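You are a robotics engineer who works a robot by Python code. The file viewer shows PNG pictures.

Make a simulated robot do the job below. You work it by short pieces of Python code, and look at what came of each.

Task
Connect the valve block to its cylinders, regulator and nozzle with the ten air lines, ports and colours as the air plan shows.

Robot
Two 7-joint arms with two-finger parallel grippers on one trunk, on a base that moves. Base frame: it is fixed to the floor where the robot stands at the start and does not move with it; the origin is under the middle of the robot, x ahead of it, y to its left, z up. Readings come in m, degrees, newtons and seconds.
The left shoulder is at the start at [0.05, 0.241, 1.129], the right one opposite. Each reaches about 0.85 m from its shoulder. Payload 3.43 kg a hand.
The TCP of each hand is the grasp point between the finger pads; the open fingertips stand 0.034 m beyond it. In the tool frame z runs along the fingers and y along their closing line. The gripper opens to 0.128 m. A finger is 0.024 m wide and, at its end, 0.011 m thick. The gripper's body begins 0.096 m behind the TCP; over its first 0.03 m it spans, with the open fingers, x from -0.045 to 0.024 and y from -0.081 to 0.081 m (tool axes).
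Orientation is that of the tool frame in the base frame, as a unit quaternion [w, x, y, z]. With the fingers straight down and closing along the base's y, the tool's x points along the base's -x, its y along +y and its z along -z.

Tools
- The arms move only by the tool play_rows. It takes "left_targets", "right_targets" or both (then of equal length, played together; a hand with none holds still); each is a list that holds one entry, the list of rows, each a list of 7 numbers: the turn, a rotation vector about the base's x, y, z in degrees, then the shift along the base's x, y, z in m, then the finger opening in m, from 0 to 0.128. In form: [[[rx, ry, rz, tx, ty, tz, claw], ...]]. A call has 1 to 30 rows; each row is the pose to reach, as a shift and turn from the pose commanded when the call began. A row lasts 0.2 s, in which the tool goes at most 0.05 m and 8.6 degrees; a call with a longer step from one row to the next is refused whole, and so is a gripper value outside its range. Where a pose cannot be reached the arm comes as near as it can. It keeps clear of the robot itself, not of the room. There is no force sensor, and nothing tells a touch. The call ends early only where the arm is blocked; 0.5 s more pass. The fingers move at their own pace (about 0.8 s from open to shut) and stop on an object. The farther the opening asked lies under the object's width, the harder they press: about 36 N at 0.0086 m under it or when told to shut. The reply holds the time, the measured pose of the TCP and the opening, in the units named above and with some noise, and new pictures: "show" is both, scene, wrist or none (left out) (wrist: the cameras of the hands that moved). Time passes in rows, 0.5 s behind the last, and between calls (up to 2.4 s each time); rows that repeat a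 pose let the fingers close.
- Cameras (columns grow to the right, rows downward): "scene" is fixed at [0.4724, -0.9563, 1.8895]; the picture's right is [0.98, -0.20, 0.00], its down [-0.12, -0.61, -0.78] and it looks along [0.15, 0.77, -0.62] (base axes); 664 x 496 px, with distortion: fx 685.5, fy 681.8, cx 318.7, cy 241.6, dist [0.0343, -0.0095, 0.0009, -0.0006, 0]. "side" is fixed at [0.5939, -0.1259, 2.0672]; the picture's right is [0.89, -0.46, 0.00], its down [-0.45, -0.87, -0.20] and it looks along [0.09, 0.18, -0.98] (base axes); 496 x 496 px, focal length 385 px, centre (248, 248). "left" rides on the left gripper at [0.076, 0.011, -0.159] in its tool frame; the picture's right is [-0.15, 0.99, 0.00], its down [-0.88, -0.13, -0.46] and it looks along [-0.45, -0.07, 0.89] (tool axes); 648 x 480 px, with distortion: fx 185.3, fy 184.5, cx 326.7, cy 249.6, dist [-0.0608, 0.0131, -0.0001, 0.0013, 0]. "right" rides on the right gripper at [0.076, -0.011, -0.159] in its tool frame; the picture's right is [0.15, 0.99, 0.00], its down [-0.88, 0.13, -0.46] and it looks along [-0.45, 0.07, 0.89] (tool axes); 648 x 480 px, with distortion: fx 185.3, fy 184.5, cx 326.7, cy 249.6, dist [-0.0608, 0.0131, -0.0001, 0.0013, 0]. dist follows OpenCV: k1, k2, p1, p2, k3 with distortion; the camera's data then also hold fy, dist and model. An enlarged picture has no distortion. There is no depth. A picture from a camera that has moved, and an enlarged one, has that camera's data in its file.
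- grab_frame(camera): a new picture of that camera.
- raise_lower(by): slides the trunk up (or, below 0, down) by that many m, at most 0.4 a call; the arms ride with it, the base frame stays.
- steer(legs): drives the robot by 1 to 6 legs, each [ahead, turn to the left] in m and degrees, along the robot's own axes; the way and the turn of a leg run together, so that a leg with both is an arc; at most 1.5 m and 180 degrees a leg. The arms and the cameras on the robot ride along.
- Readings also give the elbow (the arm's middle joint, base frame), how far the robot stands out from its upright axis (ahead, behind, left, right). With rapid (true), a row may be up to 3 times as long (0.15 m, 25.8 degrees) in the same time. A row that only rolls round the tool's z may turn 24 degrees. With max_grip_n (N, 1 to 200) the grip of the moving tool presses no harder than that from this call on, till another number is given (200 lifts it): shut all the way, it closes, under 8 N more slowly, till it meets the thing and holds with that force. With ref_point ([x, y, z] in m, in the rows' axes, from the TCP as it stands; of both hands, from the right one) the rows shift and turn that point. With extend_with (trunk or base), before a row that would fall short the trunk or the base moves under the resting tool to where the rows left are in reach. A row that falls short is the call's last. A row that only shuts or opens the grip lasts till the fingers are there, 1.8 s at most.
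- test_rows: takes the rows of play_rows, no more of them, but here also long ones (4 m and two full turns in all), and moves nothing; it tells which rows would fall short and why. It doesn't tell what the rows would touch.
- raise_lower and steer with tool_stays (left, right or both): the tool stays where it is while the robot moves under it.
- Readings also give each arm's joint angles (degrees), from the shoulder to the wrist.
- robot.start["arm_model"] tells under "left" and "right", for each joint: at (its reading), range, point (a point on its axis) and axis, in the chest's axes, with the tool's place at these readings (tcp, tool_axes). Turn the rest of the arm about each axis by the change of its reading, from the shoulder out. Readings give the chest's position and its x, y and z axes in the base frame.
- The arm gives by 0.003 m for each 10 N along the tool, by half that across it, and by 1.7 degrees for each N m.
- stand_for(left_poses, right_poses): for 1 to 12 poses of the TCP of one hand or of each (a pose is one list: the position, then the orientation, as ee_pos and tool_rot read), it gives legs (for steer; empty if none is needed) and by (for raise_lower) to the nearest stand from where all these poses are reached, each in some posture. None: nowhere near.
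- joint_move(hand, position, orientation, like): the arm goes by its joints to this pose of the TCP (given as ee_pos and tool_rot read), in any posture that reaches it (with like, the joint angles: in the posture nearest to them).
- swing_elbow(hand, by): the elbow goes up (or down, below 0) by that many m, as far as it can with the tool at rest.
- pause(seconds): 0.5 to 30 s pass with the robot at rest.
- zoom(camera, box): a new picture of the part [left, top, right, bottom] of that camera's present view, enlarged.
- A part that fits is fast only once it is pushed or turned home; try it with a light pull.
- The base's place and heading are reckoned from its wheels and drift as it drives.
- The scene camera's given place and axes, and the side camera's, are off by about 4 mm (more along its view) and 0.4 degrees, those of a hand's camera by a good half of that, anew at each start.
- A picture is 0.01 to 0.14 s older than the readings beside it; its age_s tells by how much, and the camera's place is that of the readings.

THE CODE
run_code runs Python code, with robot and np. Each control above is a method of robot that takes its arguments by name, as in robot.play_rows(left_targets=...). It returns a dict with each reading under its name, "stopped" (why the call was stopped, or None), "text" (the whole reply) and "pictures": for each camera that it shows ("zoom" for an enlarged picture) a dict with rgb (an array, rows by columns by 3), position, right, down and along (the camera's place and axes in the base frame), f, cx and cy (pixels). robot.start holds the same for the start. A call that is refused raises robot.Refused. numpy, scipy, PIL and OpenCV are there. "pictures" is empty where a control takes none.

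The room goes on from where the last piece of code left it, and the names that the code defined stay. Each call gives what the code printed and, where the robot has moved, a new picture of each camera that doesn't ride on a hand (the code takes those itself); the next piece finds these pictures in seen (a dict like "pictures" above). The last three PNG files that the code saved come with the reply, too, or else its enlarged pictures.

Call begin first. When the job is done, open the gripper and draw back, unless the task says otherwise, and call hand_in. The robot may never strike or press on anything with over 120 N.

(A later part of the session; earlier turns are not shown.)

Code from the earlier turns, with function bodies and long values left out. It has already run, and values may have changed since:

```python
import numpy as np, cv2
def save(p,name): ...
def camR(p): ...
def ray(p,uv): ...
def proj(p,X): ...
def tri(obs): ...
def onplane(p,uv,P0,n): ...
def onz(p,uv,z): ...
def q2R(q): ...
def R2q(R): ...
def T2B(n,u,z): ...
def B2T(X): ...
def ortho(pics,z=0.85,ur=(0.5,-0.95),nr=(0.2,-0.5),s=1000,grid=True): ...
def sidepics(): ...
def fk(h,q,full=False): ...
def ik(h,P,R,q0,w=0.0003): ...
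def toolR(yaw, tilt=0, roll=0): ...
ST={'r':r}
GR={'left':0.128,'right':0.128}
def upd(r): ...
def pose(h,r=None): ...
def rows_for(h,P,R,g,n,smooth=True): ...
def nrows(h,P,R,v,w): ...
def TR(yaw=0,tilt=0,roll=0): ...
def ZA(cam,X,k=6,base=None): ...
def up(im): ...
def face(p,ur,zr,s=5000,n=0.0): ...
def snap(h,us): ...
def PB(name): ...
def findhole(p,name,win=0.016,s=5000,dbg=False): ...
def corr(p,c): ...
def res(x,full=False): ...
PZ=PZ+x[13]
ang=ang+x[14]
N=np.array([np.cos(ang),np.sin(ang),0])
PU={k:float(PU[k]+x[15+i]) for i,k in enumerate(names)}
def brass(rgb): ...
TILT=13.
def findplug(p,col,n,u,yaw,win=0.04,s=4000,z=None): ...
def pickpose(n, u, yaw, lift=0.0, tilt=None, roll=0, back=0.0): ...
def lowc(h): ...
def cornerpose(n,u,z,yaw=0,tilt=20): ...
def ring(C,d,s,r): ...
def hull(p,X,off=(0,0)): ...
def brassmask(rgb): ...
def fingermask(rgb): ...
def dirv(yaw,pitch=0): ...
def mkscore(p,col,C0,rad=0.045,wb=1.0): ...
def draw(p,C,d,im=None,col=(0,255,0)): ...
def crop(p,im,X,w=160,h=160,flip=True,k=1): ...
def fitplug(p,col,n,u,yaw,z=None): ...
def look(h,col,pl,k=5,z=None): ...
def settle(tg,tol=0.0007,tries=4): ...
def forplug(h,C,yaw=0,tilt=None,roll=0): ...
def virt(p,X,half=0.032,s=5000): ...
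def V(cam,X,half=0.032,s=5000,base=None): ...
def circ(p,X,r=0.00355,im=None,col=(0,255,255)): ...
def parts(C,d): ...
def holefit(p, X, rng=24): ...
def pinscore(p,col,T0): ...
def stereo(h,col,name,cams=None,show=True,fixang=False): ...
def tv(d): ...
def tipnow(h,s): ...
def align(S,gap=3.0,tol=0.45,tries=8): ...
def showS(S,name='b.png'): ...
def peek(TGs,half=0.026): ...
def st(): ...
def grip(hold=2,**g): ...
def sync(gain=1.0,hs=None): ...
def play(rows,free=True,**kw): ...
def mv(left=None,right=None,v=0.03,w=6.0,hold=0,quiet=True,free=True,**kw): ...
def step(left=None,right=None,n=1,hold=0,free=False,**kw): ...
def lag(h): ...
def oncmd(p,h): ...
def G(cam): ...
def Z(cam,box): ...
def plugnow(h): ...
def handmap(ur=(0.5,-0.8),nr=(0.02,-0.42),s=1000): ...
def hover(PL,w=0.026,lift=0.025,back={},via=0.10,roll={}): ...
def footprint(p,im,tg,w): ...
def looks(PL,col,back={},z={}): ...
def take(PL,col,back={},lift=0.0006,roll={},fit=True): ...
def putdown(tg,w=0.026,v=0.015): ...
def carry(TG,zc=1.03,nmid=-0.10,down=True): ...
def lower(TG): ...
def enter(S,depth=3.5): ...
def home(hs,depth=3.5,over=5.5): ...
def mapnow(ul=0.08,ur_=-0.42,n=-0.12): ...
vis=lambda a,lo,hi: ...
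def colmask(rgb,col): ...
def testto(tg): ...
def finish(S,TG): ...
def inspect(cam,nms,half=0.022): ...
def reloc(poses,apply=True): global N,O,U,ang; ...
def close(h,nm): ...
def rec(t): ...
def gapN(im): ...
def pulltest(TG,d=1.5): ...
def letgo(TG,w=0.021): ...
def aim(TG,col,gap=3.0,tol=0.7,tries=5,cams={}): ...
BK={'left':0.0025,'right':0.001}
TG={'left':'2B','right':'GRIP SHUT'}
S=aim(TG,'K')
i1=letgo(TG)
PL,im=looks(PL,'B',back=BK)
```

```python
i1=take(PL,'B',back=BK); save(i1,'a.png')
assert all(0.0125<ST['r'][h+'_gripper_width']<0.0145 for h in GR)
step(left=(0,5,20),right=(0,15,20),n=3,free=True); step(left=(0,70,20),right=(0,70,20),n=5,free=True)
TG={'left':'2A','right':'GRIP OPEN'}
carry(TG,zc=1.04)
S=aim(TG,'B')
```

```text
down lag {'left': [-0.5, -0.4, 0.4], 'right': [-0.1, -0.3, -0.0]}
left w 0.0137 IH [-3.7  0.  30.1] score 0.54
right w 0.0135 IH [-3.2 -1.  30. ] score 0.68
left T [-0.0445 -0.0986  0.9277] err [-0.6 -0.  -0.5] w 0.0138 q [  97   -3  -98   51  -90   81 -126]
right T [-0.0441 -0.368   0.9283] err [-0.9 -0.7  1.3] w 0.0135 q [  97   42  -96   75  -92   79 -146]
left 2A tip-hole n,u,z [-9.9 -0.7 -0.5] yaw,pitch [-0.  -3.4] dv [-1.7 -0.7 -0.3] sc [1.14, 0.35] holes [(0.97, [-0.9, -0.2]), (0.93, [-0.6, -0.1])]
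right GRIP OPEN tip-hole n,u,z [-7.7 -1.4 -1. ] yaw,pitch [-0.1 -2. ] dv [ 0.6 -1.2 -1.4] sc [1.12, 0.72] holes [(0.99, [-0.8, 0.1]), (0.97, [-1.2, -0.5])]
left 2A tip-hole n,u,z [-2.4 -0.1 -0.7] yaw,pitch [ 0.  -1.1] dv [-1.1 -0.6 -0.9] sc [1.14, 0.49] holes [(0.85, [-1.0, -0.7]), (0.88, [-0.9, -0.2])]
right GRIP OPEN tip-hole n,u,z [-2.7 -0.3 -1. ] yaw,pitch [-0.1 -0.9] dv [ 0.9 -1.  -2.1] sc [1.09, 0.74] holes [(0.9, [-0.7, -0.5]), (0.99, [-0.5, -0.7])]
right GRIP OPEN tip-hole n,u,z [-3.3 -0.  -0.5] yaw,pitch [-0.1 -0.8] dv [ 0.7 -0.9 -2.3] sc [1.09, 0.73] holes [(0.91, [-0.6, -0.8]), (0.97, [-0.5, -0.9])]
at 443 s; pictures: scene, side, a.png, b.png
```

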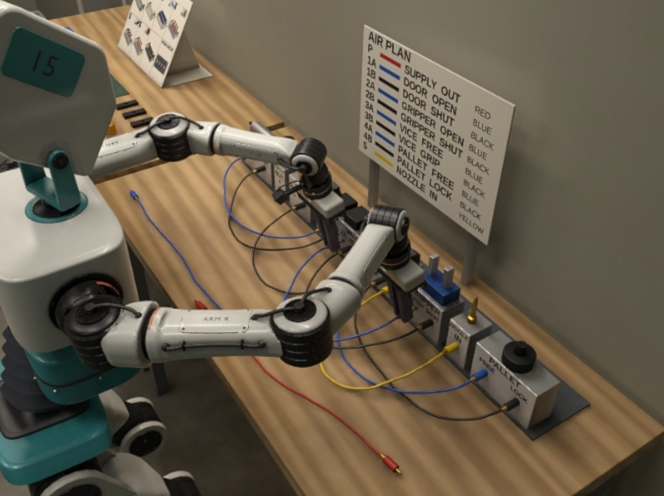

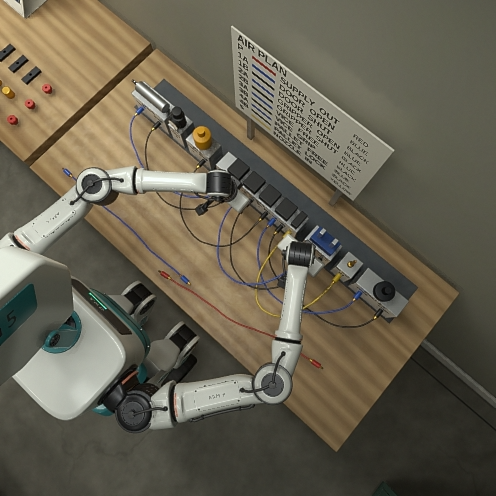

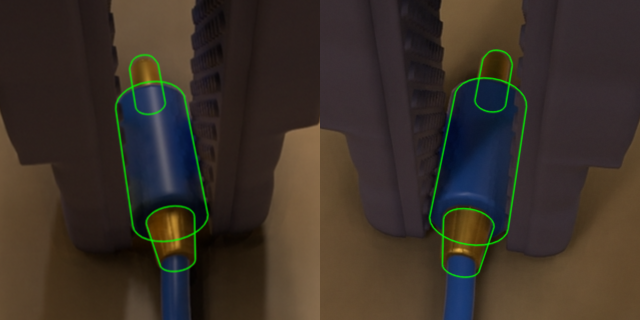

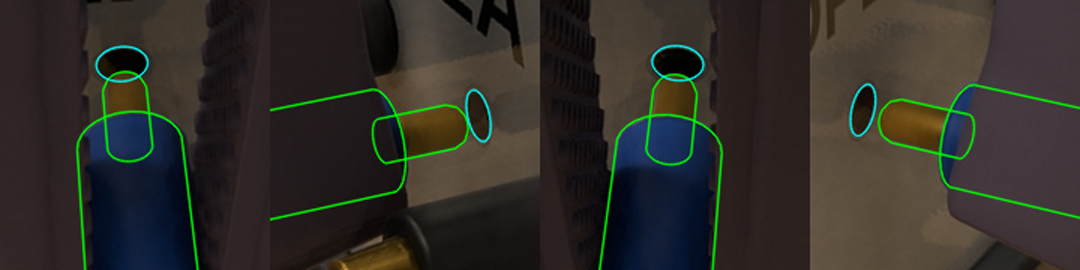

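```python
finish(S,TG)
```

```text
entered, lag {'left': [-0.8, -0.4, 0.3], 'right': [0.2, 1.7, -1.2]}
right lag at 12 [-1.7  0.2  0.3] pushed [-5.4 -0.1 -0.3] eased [-0.3 -0.1 -0.6] w 0.0135
left lag at 12 [-3.9  0.4  0.9] pushed [-4.8  0.6  1. ] eased [0.3 0.7 0.6] w 0.0137
pull lag {'left': [1.7, 0.8, 0.5], 'right': [1.0, -0.3, -0.7]}
at 455 s; pictures: scene, side, a.png
```

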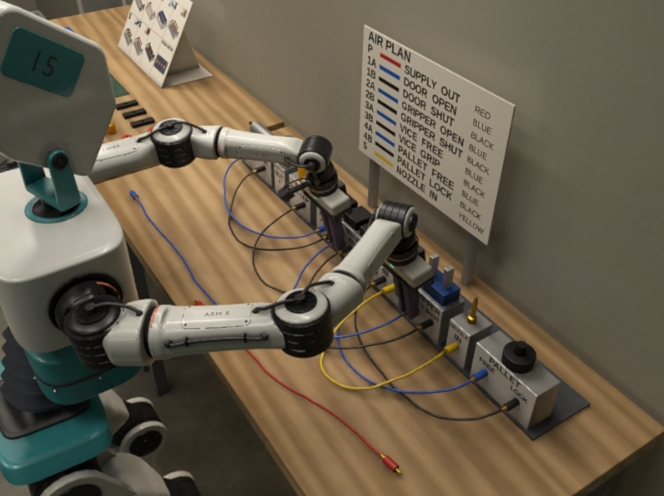

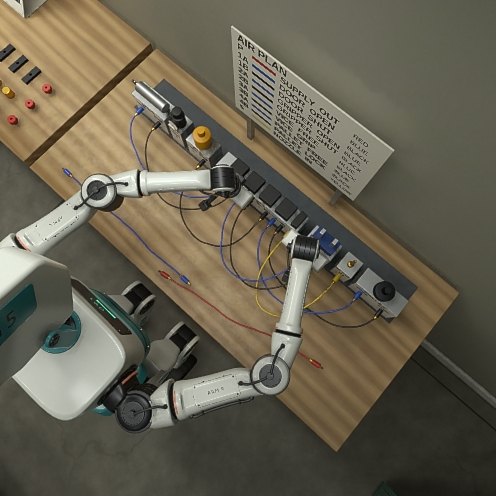

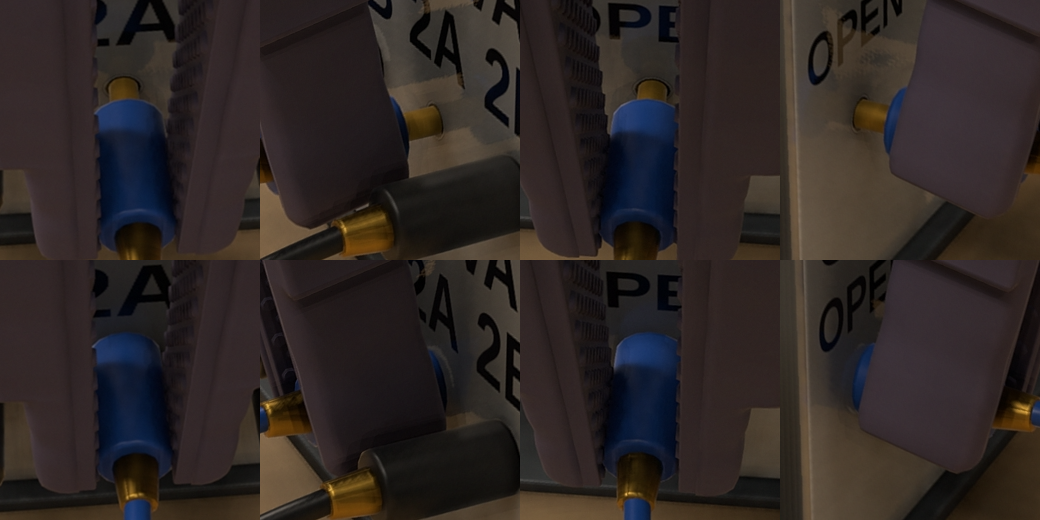

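```python
i1=letgo(TG); save(i1,'a.png')
TG={'left':'SUPPLY','right':'P'}
testto({h:forplug(h,PB(TG[h])-N*0.006) for h in TG})
testto({h:forplug(h,T2B(-0.055,PU[TG[h]],1.05)) for h in TG})
PL={'left':(-0.359,-0.083,98),'right':(-0.249,-0.612,-83)}
mv(left=(T2B(-0.22,-0.05,1.0),TR(45,TILT),0.025),right=(T2B(-0.2,-0.56,1.0),TR(-45,TILT),0.025))
hover(PL,w=0.025,back=BK); PL,im=looks(PL,'R',back=BK); save(im,'b.png'); print(ST['r']['left_joint angles'],ST['r']['right_joint angles'])
```

```text
open [0.0205, 0.0204] free lag {'left': [0.2, 1.1, -0.6], 'right': [1.2, 1.1, -0.1]}
right hand would fall short: row 10 (row 10: the arm would meet the robot's body; short by 0.042 m and 0.0 degrees; no clear posture reaches the last pose from here; it does with the base 0.2 m ahead and 0.0 to the left; it does with the tool turned by [11.0, -28.0, 0.0] degrees about the base axes; with extend_with the robot looks for a place from which the rows are in reach)
right hand would fall short: row 10 (row 10: the arm would meet the robot's body; short by 0.02 m and 0.0 degrees; no clear posture reaches the last pose from here; it does with the base 0.2 m ahead and 0.0 to the left and the trunk moved by -0.15; with extend_with the robot looks for a place from which the rows are in reach)
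left plug [-0.3573 -0.0809 98.4612] score 0.76
right plug [ -0.2488  -0.6099 -82.4701] score 0.87
[111.7, -1.1, -104.7, 106.3, -68.1, 82.6, 18.6] [99.2, 83.3, -97.4, 102.3, -101.5, 94.2, -78.8]
at 465 s; pictures: scene, side, a.png, b.png
```

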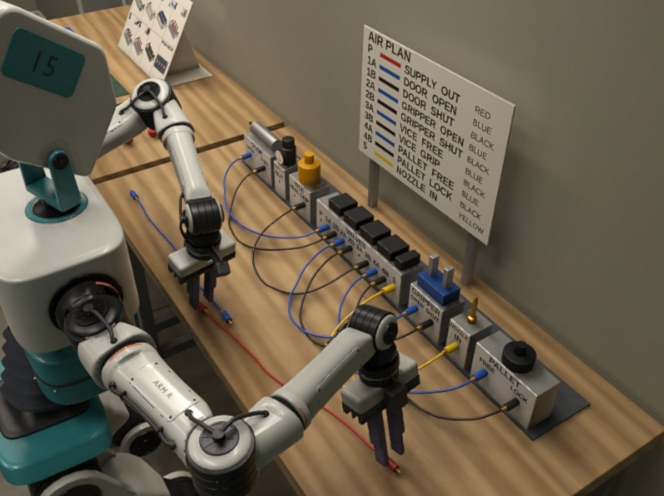

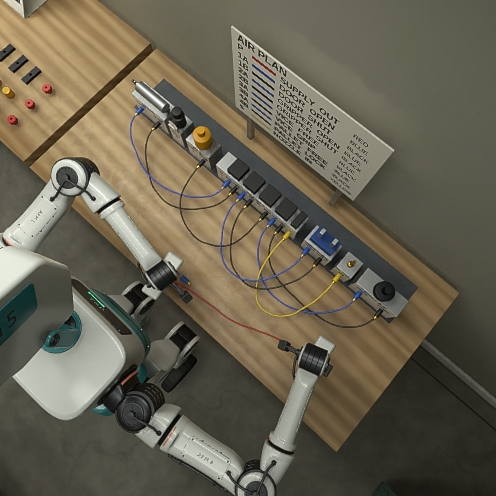

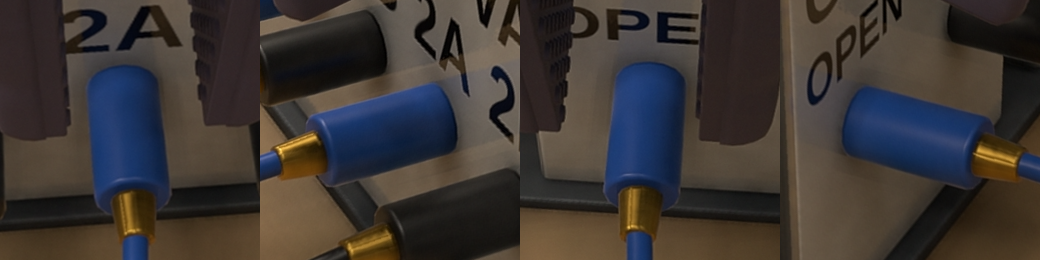

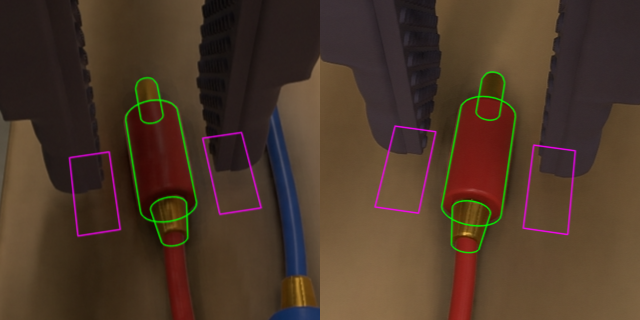

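```python
i1=take(PL,'R',back=BK); save(i1,'a.png')
assert all(0.0125<ST['r'][h+'_gripper_width']<0.0145 for h in GR)
step(left=(3,0,25),right=(0,12,25),n=3,free=True)
mv(left=forplug('left',T2B(-0.28,-0.04,0.98),75),right=forplug('right',T2B(-0.22,-0.52,0.98),-70),v=0.02,w=4)
mv(left=forplug('left',T2B(-0.17,0.06,1.05),30),right=forplug('right',T2B(-0.16,-0.32,1.05),-30),v=0.02,w=4)
mv(left=forplug('left',T2B(-0.14,0.11,1.05),0),right=forplug('right',T2B(-0.15,-0.18,1.05),0),v=0.02,w=4)
r=upd(robot.steer(legs=[[0.012,0],[0,9]])); print(r['stopped']); upd(robot.pause(seconds=1.0)); sync(1.0)
b=ST['r']['robot x, y, heading']; print(B2T([b[0],b[1],0]),b[2]-np.degrees(ang),[B2T(plugnow(h)[0]) for h in GR])
testto({h:forplug(h,PB(TG[h])-N*0.006) for h in TG})
testto({h:forplug(h,T2B(-0.055,PU[TG[h]],1.05)) for h in TG})
```

```text
down lag {'left': [-0.3, -1.1, 0.8], 'right': [-0.1, 1.5, -0.1]}
left w 0.0135 IH [-5.6 -0.  30.6] score 0.52
right w 0.0133 IH [-4.1 -1.  30.2] score 0.66
None
[-0.6412 -0.0778  0.    ] 8.719649963169822 [array([-0.1652,  0.1861,  1.0509]), array([-0.1285, -0.1022,  1.049 ])]
every row is in reach
every row is in reach
at 478 s; pictures: scene, side, a.png
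```

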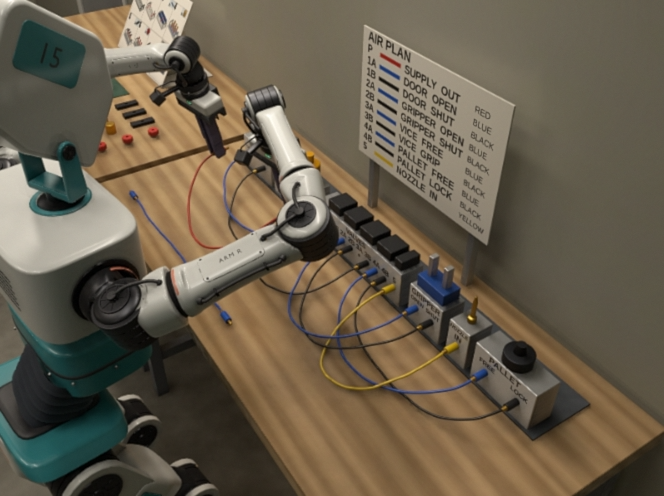

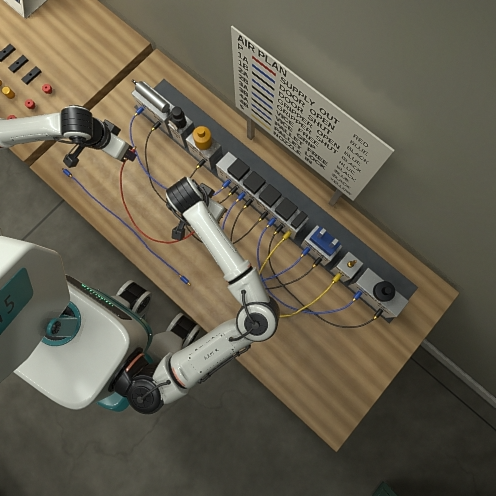

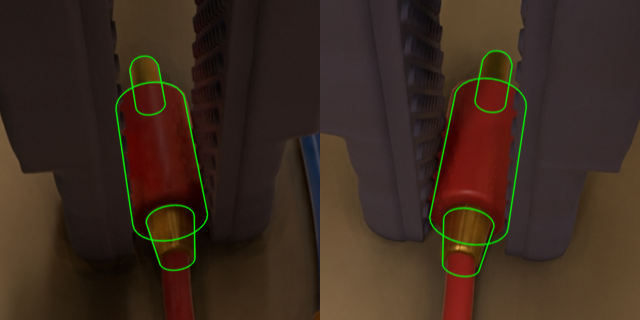

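```python
mv(**{h:forplug(h,T2B(-0.06,PU[TG[h]],1.05),0) for h in TG},v=0.02,w=4,hold=2)
lower(TG)
S=aim(TG,'R')
save(V('right',T2B(-0.01,PU['SUPPLY'],0.97),0.085,2400)['rgb'],'a.png')
```

```text
left T [-0.0463  0.1989  0.928 ] err [0.2 0.1 0.3] w 0.0135 q [  97   27  -96   66  -90   78 -149]
right T [-0.0447 -0.0025  0.9276] err [ 0.5  0.2 -0.7] w 0.0133 q [  96    3  -95   58  -94   83 -116]
left SUPPLY tip-hole n,u,z [-7.6  0.8 -1.5] yaw,pitch [ 0.1 -1.4] dv [ 0.3  0.8 -1.6] sc [1.02, 0.55] holes [(0.99, [0.8, -0.3]), (0.99, [-0.2, 1.7])]
right P tip-hole n,u,z [-6.3 -0.1 -0.2] yaw,pitch [-0.  -1.9] dv [ 1.5 -0.1 -0. ] sc [1.2, 0.64] holes [(0.97, [0.2, 1.5]), (0.99, [0.6, -1.2])]
left SUPPLY tip-hole n,u,z [-2.5 -0.3  1.2] yaw,pitch [-0.2  2.3] dv [0.8 0.3 0. ] sc [1.11, 0.57] holes [(0.77, [0.3, 0.3]), (0.96, [1.3, 0.3])]
right P tip-hole n,u,z [-3.9  0.4 -1.6] yaw,pitch [-0.1 -1.3] dv [ 0.6  0.3 -1.5] sc [1.01, 0.67] holes [(0.95, [0.7, -0.1]), (0.98, [0.7, -0.1])]
left SUPPLY tip-hole n,u,z [-2.3  0.1  0.3] yaw,pitch [-0.1  2. ] dv [ 1.5  0.5 -0. ] sc [1.11, 0.59] holes [(0.81, [0.5, 0.8]), (0.98, [0.7, 0.2])]
right P tip-hole n,u,z [-2.7 -0.2 -0. ] yaw,pitch [0.  1.7] dv [ 0.9 -0.1 -1.1] sc [1.12, 0.65] holes [(0.85, [0.3, -0.4]), (0.99, [1.2, 0.3])]
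at 485 s; pictures: scene, side, b.png, a.png
```

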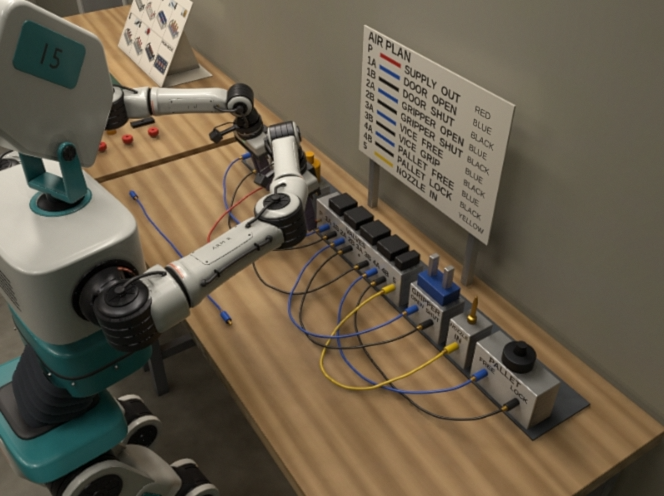

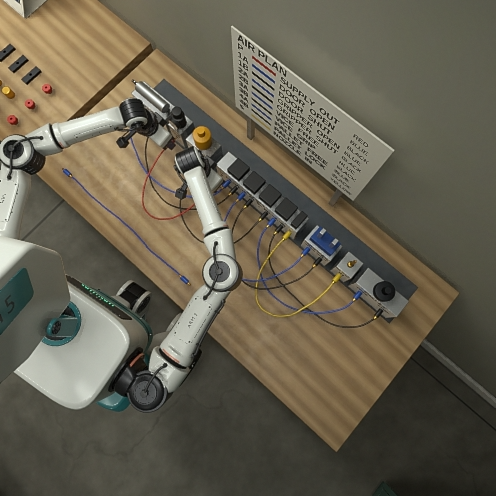

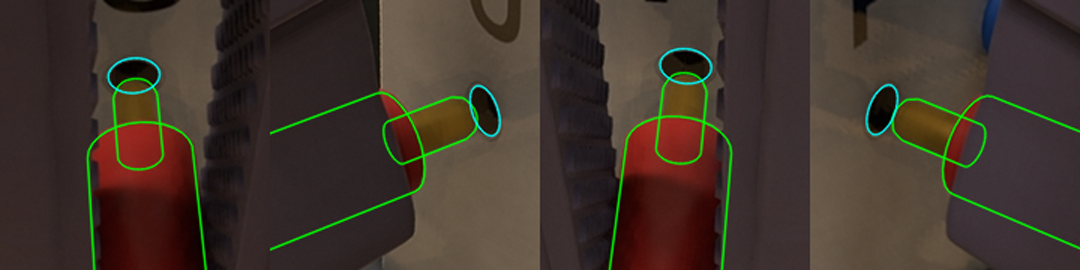

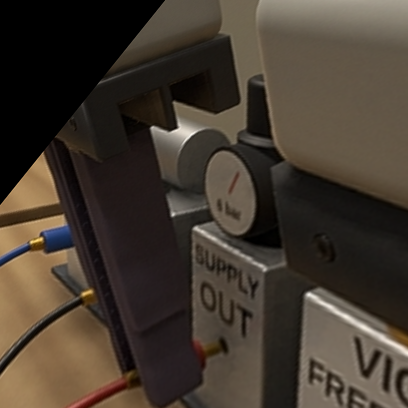

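```python
finish(S,TG)
```

```text
entered, lag {'left': [0.4, 0.8, 0.9], 'right': [-0.5, 0.4, -1.4]}
right lag at 12 [-4.4  1.2 -0.5] pushed [-4.4  0.9 -0.3] eased [ 0.7  0.8 -0.8] w 0.0133
left lag at 12 [-2.6  0.4  0.9] pushed [-3.7 -0.   1.2] eased [ 1.5 -0.   0.9] w 0.0135
pull lag {'left': [2.8, -0.0, 0.7], 'right': [2.2, 0.7, -0.8]}
at 496 s; pictures: scene, side, a.png
```

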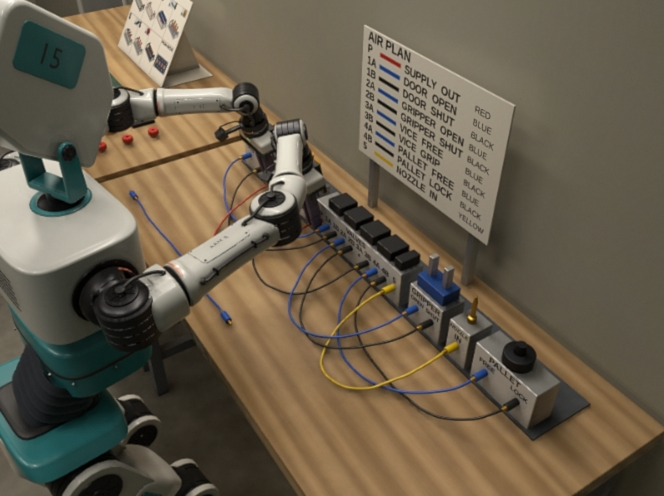

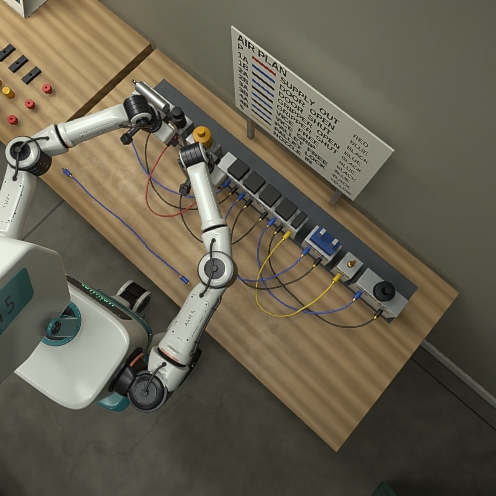

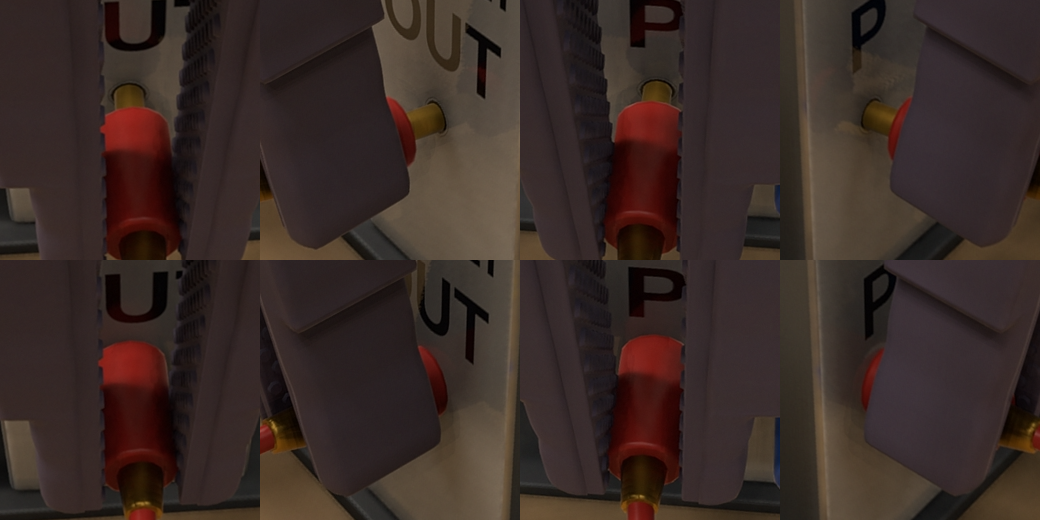

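```python
i1=letgo(TG); save(i1,'a.png')
TG={'left':'VICE FREE','right':'3A'}
PL={'left':(-0.325,0.405,90),'right':(-0.324,-0.138,-90)}
testto({h:pickpose(*PL[h]) for h in PL})
testto({h:forplug(h,PB(TG[h])-N*0.006) for h in TG})
mv(left=(T2B(-0.2,0.30,1.02),TR(35,TILT),0.028),right=(T2B(-0.2,-0.12,1.02),TR(-35,TILT),0.028))
hover(PL,w=0.028,back=BK); PL,im=looks(PL,'B',back=BK); save(im,'b.png'); print(ST['r']['left_joint angles'],ST['r']['right_joint angles'])
```

```text
open [0.0213, 0.0212] free lag {'left': [0.5, -0.1, 0.7], 'right': [-0.3, -0.3, 1.8]}
every row is in reach
every row is in reach
left plug [-0.3283  0.4032 89.6958] score 0.81
right plug [ -0.3277  -0.1378 -89.4452] score 0.81
[101.2, 78.2, -100.9, 117.1, -99.0, 95.6, -60.5] [104.4, 21.2, -101.9, 122.0, -77.9, 90.0, 16.8]
at 506 s; pictures: scene, side, a.png, b.png
```

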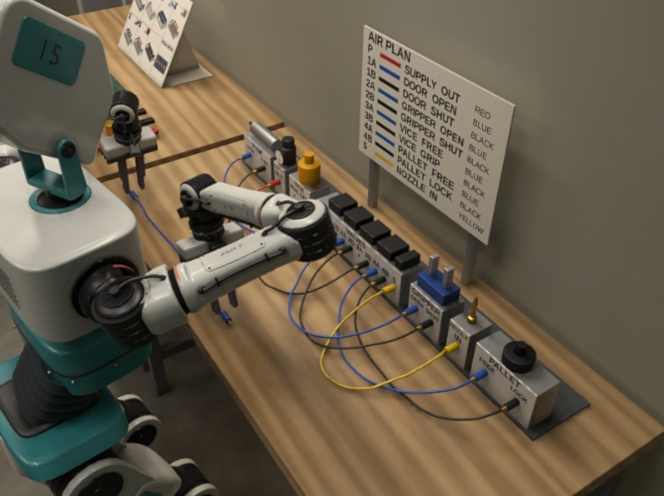

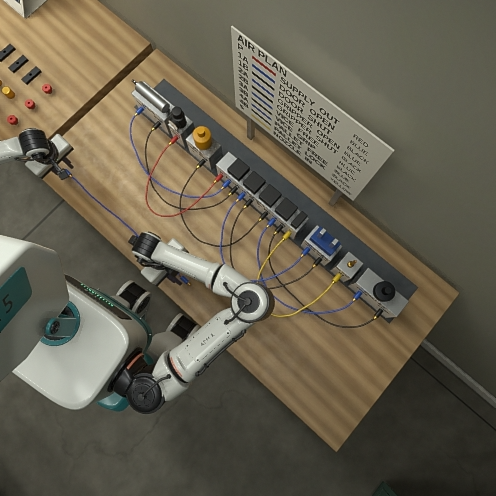

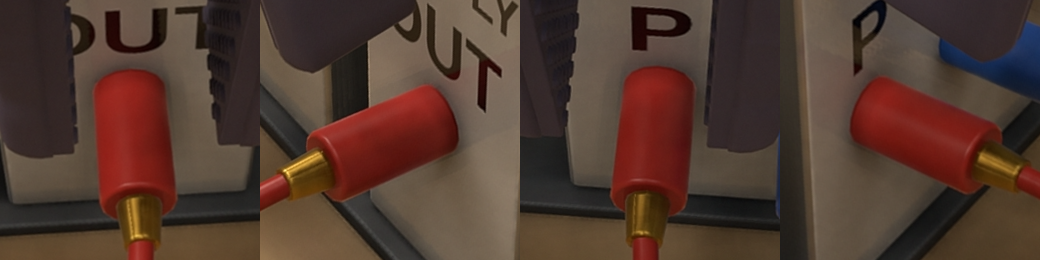

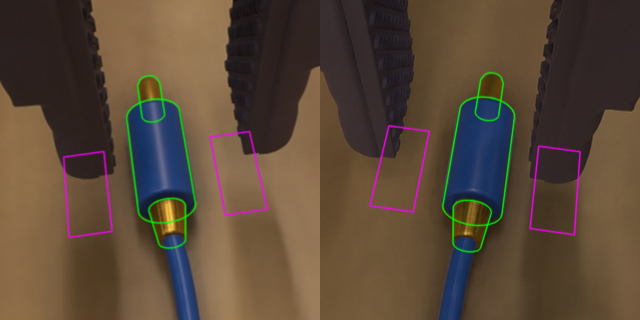

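```python
i1=take(PL,'B',back=BK); save(i1,'a.png')
assert all(0.0125<ST['r'][h+'_gripper_width']<0.0145 for h in GR)
carry(TG,zc=1.05)
S=aim(TG,'B')
```

```text
down lag {'left': [1.7, -0.3, 0.7], 'right': [-0.6, 1.2, -0.8]}
left w 0.0133 IH [-7.6  0.  31. ] score 0.69
right w 0.0139 IH [-4.6  0.  30.3] score 0.68
left T [-0.0484  0.1228  0.928 ] err [-0.2  0.   0.4] w 0.0133 q [  95   20  -94   68  -94   80 -140]
right T [-0.0456 -0.1626  0.9279] err [-0.6 -0.  -0.1] w 0.0139 q [ 100   32 -100   84  -92   80 -119]
left VICE FREE tip-hole n,u,z [-9.3 -0.  -0.9] yaw,pitch [ 0.2 -3.2] dv [-1.3 -0.1 -1.1] sc [1.12, 0.86] holes [(0.99, [-0.2, -0.8]), (0.97, [0.1, -0.1])]
right 3A tip-hole n,u,z [-9.  -1.4 -0.7] yaw,pitch [-0.1 -3.1] dv [-0.8 -1.4 -0.6] sc [1.15, 0.8] holes [(0.99, [-0.9, -0.2]), (0.97, [0.1, -1.1])]
left VICE FREE tip-hole n,u,z [-1.6 -0.2 -0.5] yaw,pitch [0. 0.] dv [ 0.1 -0.2 -1.3] sc [1.17, 0.91] holes [(0.81, [-0.2, -0.7]), (0.94, [0.2, 0.1])]
right 3A tip-hole n,u,z [-2.7 -0.  -0.4] yaw,pitch [-0.1 -1.2] dv [-0.5 -1.  -0.8] sc [1.12, 0.78] holes [(0.85, [-0.6, -0.4]), (0.97, [1.2, 0.2])]
left VICE FREE tip-hole n,u,z [-2.8  0.   0.6] yaw,pitch [0.2 1.1] dv [ 0.3 -0.2 -0.6] sc [1.22, 0.87] holes [(0.82, [-0.1, -0.3]), (0.97, [0.3, 0.5])]
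at 521 s; pictures: scene, side, a.png, b.png
```

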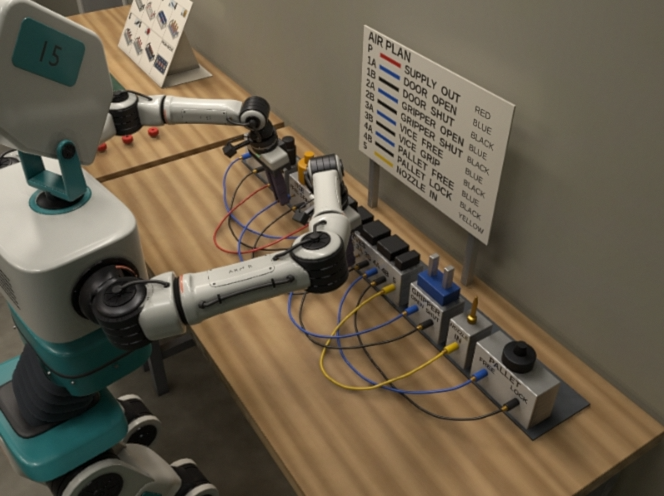

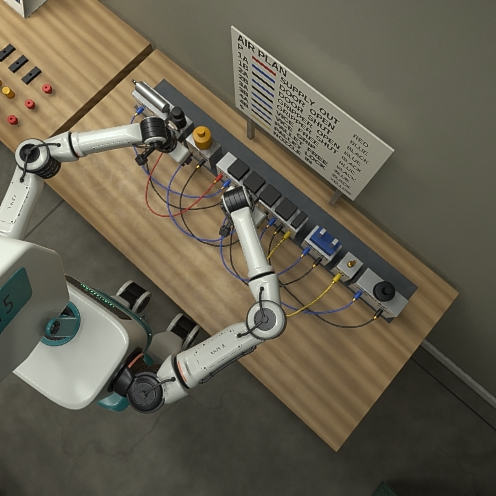

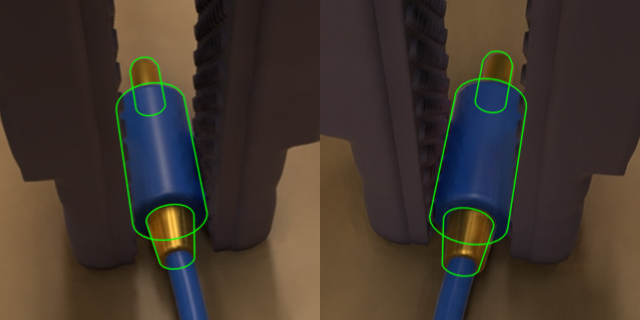

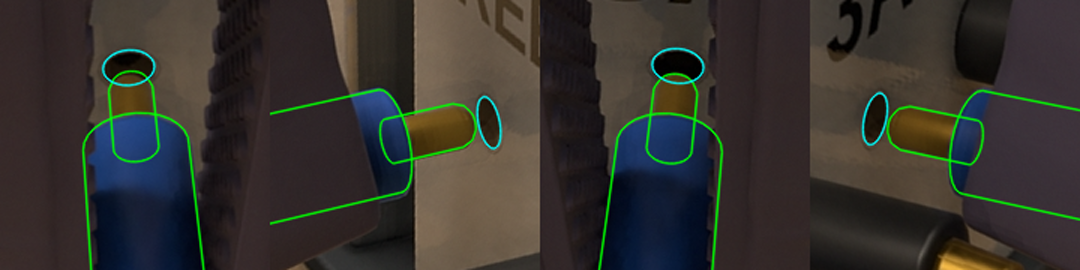

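```python
finish(S,TG)
```

```text
entered, lag {'left': [0.3, -0.7, 0.0], 'right': [-1.9, -0.3, -0.6]}
right lag at 12 [-4.6 -1.1 -0.6] pushed [-6.3 -0.9  0. ] eased [-1.1 -1.  -0.5] w 0.0139
left lag at 12 [-4.3 -0.7 -0.2] pushed [-4.3 -0.5 -0.5] eased [ 0.7 -0.4 -1. ] w 0.0133
pull lag {'left': [1.5, 0.9, -0.6], 'right': [0.2, -1.0, -0.5]}
at 533 s; pictures: scene, side, a.png
```

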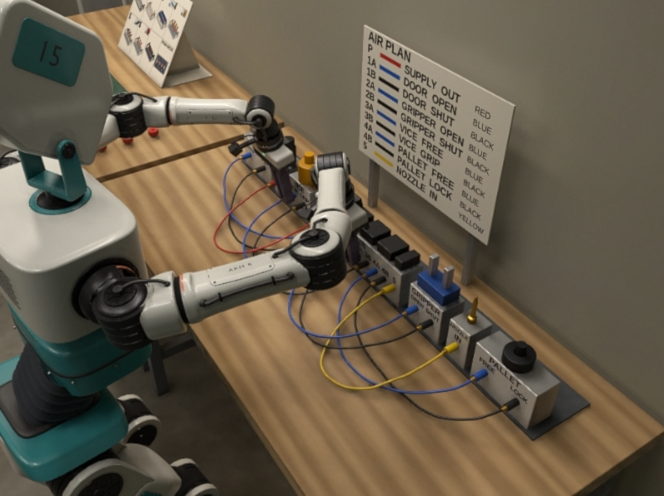

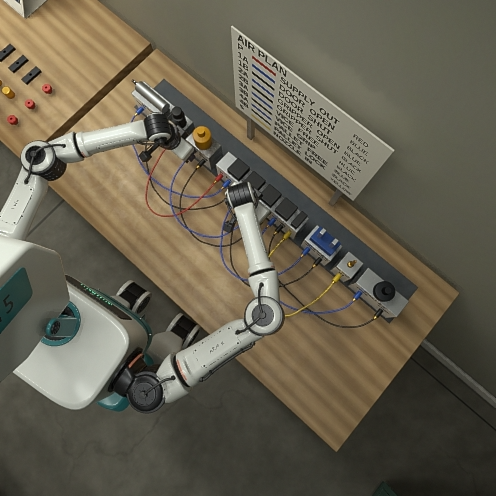

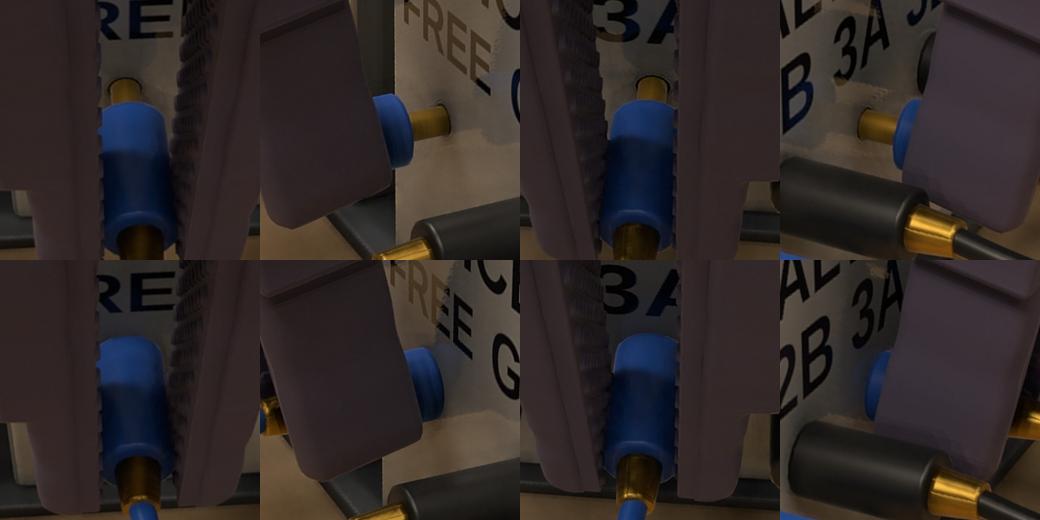

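```python
i1=letgo(TG)
mv(left=(T2B(-0.12,0.13,1.07),TR(40,15),0.11),right=(T2B(-0.16,-0.36,1.07),TR(-30,15),0.11))
mv(left=(T2B(-0.065,0.06,1.075),TR(90,20)),quiet=False)
row1=inspect('left',['DOOR OPEN','DOOR SHUT','SUPPLY','VICE FREE','VICE GRIP','P','1A'],0.019)
mv(left=(T2B(-0.16,0.20,1.075),TR(30,15)))
mv(right=(T2B(-0.055,-0.23,1.075),TR(-90,20)),quiet=False)
row2=inspect('right',['1B','2A','2B','3A','3B','4A','4B'],0.019)
mv(right=(T2B(-0.055,-0.42,1.075),TR(-90,20)),quiet=False)
row3=inspect('right',['4B','5','GRIP OPEN','GRIP SHUT','NOZZLE','PAL FREE','PAL LOCK'],0.019)
save(np.vstack([row1,row2,row3]),'a.png')
```

```text
open [0.0213, 0.0216] free lag {'left': [-0.5, -0.3, 0.1], 'right': [-0.6, 1.3, -0.3]}
OFF left [-2.3  3.1  0.5] 2.2 [108.7, -17.3, -97.8, 17.3, -90.9, 110.3, -71.0] time: 541.2
left_ee_pos: [0.6584, 0.379, 1.0755]
left_tool_rot: [-0.1, 0.8, -0.575, -0.138]
left_gripper_width: 0.1095
left_joint angles: [108.7, -17.3, -97.8, 17.3, -90.9, 110.3, -71.0]
left_elbow: [0.3937, 0.3159, 1.2212]
left hand out of reach, approached as far as the arm can: row 9 (row 9: the 
Traceback (most recent call last):
  File "code83", line 4, in <module>
    mv(left=(T2B(-0.065,0.06,1.075),TR(90,20)),quiet=False)
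    ~~^^^^^^^^^^^^^^^^^^^^^^^^^^^^^^^^^^^^^^^^^^^^^^^^^^^^^
RuntimeError: off
at 541 s; pictures: scene, side, 1514_zoom.png, 1516_zoom.png, 1518_zoom.png
```

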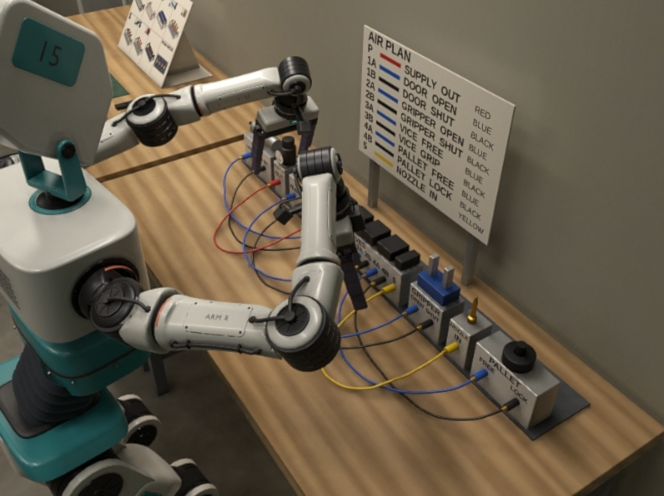

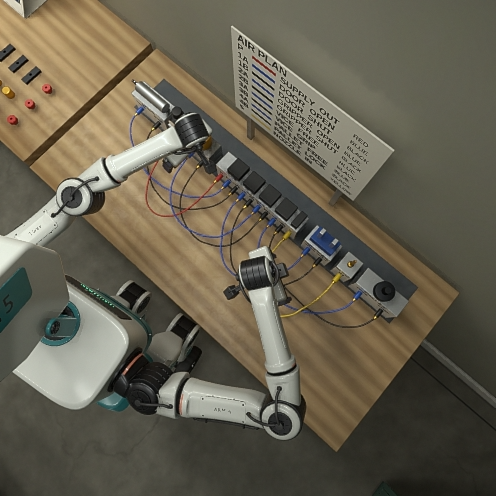

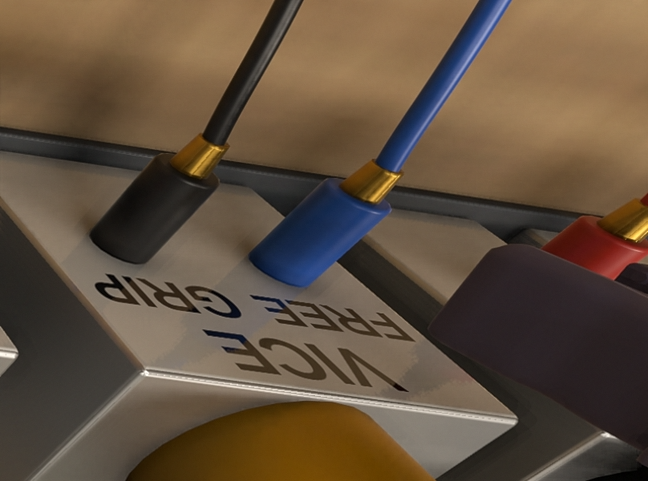

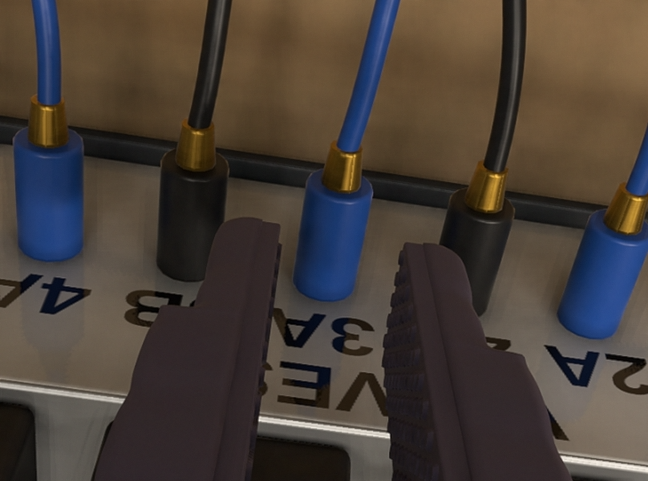

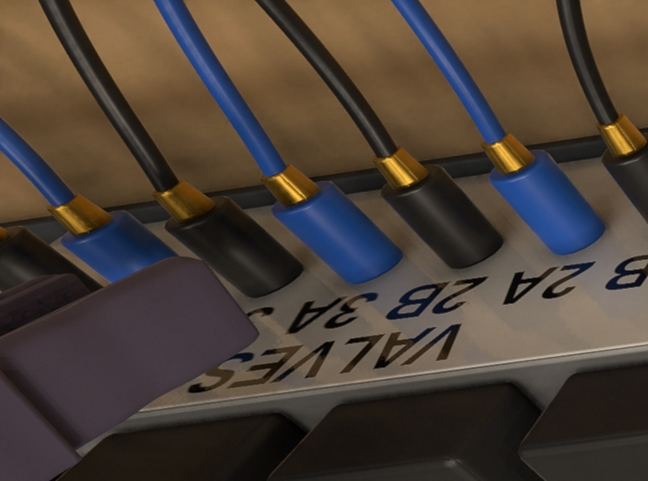

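```python
print(B2T(G('left')['position']))
row1=inspect('left',['DOOR OPEN','DOOR SHUT','SUPPLY','VICE FREE','VICE GRIP','P','1A'],0.019)
mv(left=(T2B(-0.18,0.22,1.075),TR(30,15)),free=False); sync(1.0,['left'])
mv(right=(T2B(-0.065,-0.22,1.075),TR(-80,15)),quiet=False); print(B2T(G('right')['position']))
row2=inspect('right',['1B','2A','2B','3A','3B','4A','4B'],0.019)
mv(right=(T2B(-0.065,-0.40,1.075),TR(-80,15)),quiet=False)
row3=inspect('right',['4B','5','GRIP OPEN','GRIP SHUT','NOZZLE','PAL FREE','PAL LOCK'],0.019)
save(np.vstack([row1,row2,row3]),'a.png')
```

```text
[-0.0826 -0.0682  1.2024]
right T [-0.0655 -0.2197  1.0747] err [-1.6  0.9 -0.9] w 0.1098 q [ 118   23 -108   68  -76  104  -52]
[-0.0968 -0.1087  1.2061]
right T [-0.0653 -0.4006  1.0754] err [-1.  -1.7  1.1] w 0.1098 q [ 123   47 -112   75  -83  104  -69]
at 548 s; pictures: scene, side, a.png
```

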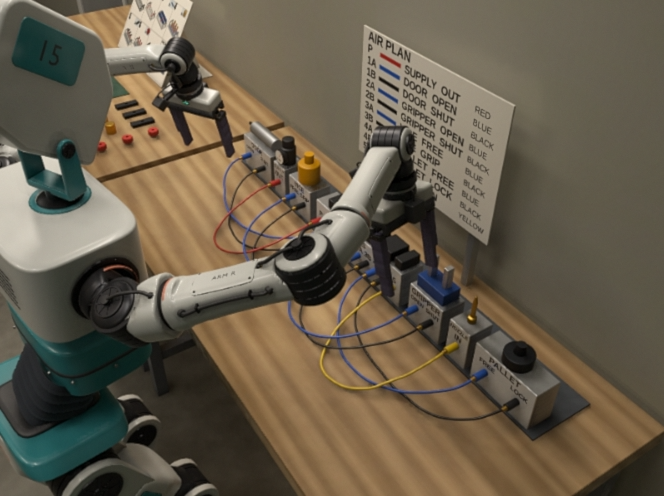

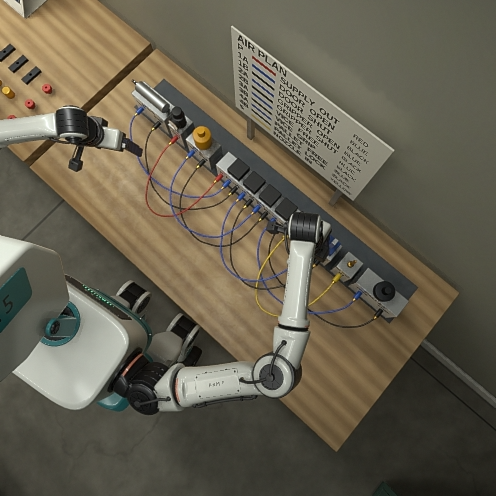

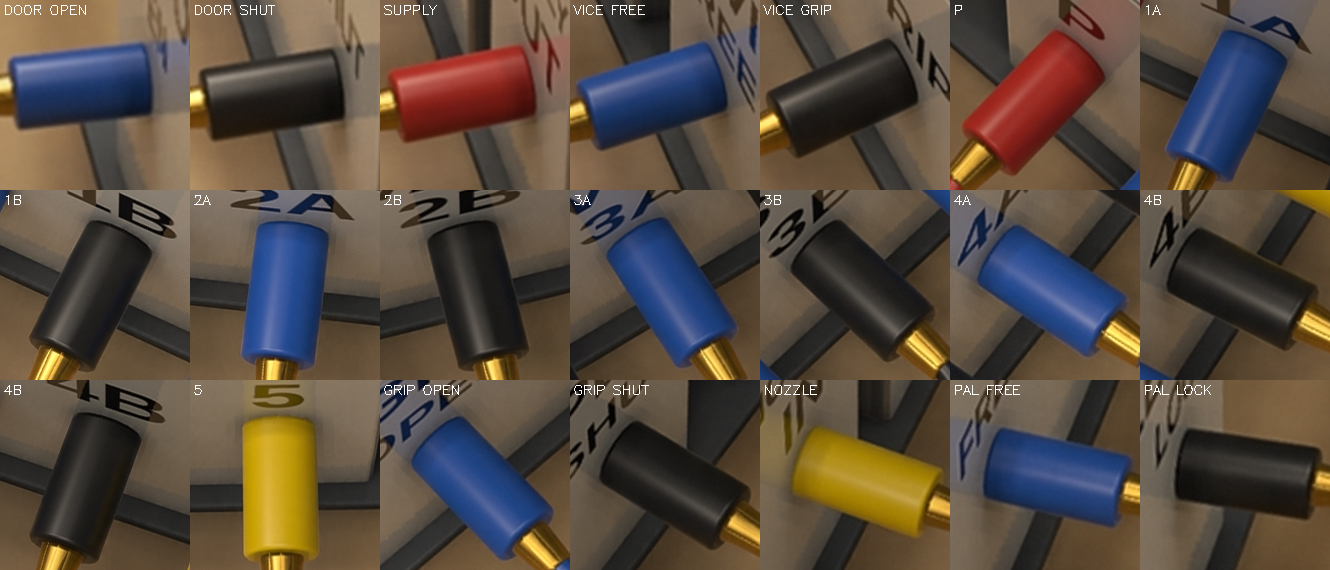

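```python
mv(right=(T2B(-0.04,-0.16,1.085),TR(-90,10),0.128),quiet=False); print(B2T(G('right')['position']))
b=G('right'); ps=[ZA('right',T2B(-0.014,u,PZ),5,b) for u in (0.0,-0.26,-0.19,-0.06,-0.12)]
im=ortho(ps,z=PZ,ur=(0.015,-0.31),nr=(0.012,-0.05),s=4000,grid=False); save(im,'a.png')
mv(right=(T2B(-0.14,-0.26,1.085),TR(-45,10)))
mv(left=(T2B(-0.27,0.20,1.09),TR(9,8),0.128),right=(T2B(-0.22,-0.27,1.09),TR(9,8),0.128))
r=upd(robot.steer(legs=[[-0.15,0]])); print(r['stopped']); sync(1.0)
z=Z('scene',[345,15,535,255]); save(z,'b.png')
z=Z('side',[115,70,425,380]); z2=Z('scene',[200,110,570,450]); save(np.hstack([z['rgb'],z2['rgb'][:496]]),'c.png')
```

```text
right T [-0.04   -0.1601  1.0848] err [ 0.1 -0.3 -0.6] w 0.1278 q [ 115   10 -106   44  -72  106  -50]
[-0.0517 -0.0571  1.2256]
None
at 556 s; pictures: scene, side, a.png, b.png, c.png
```

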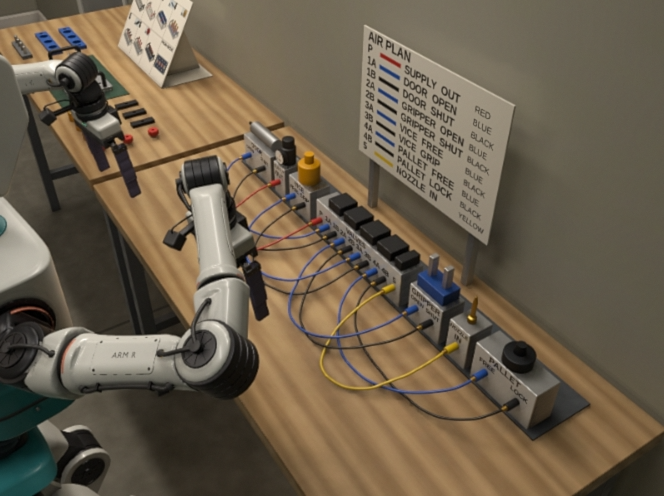

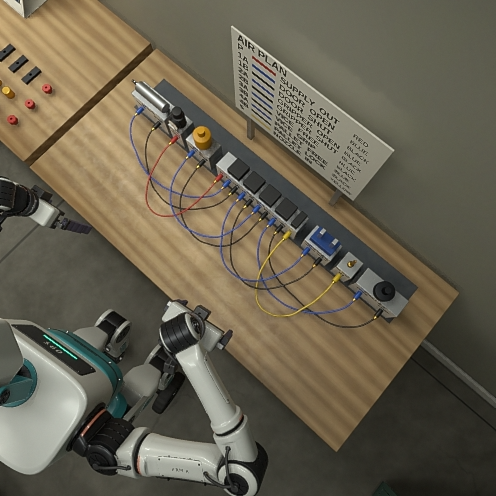

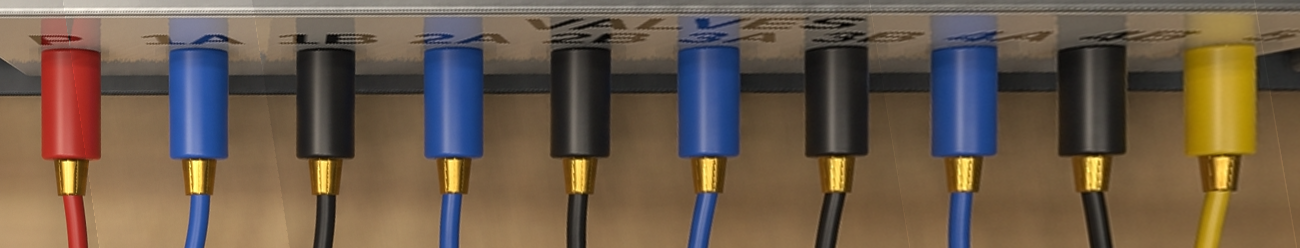

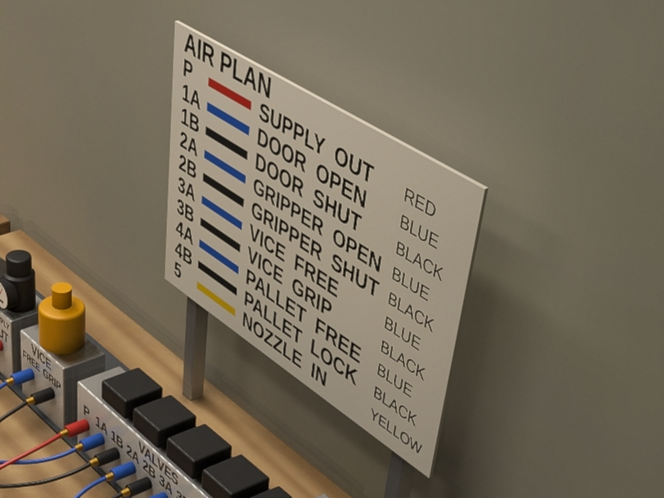

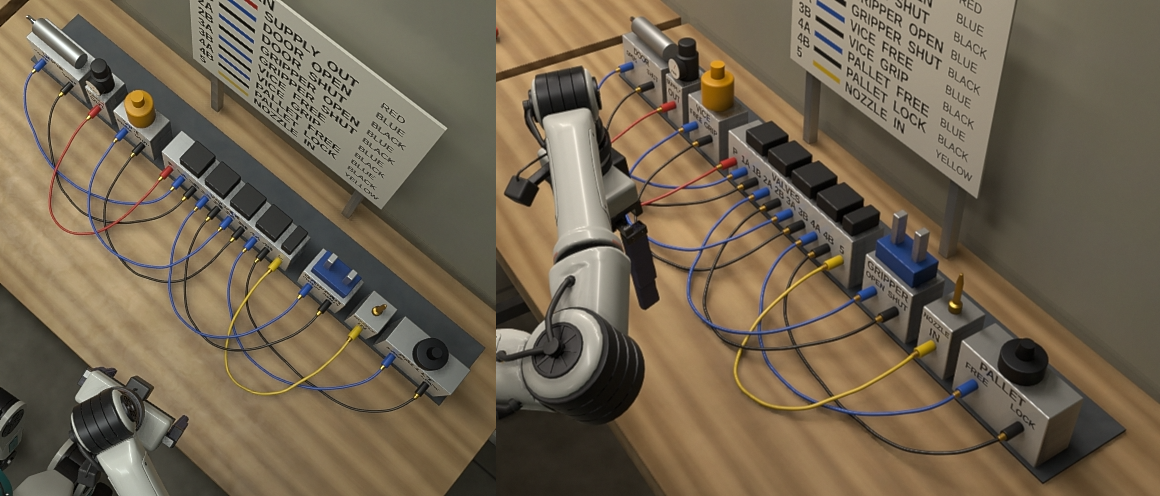

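Request:
hand_in()

```text
Handed in.
```

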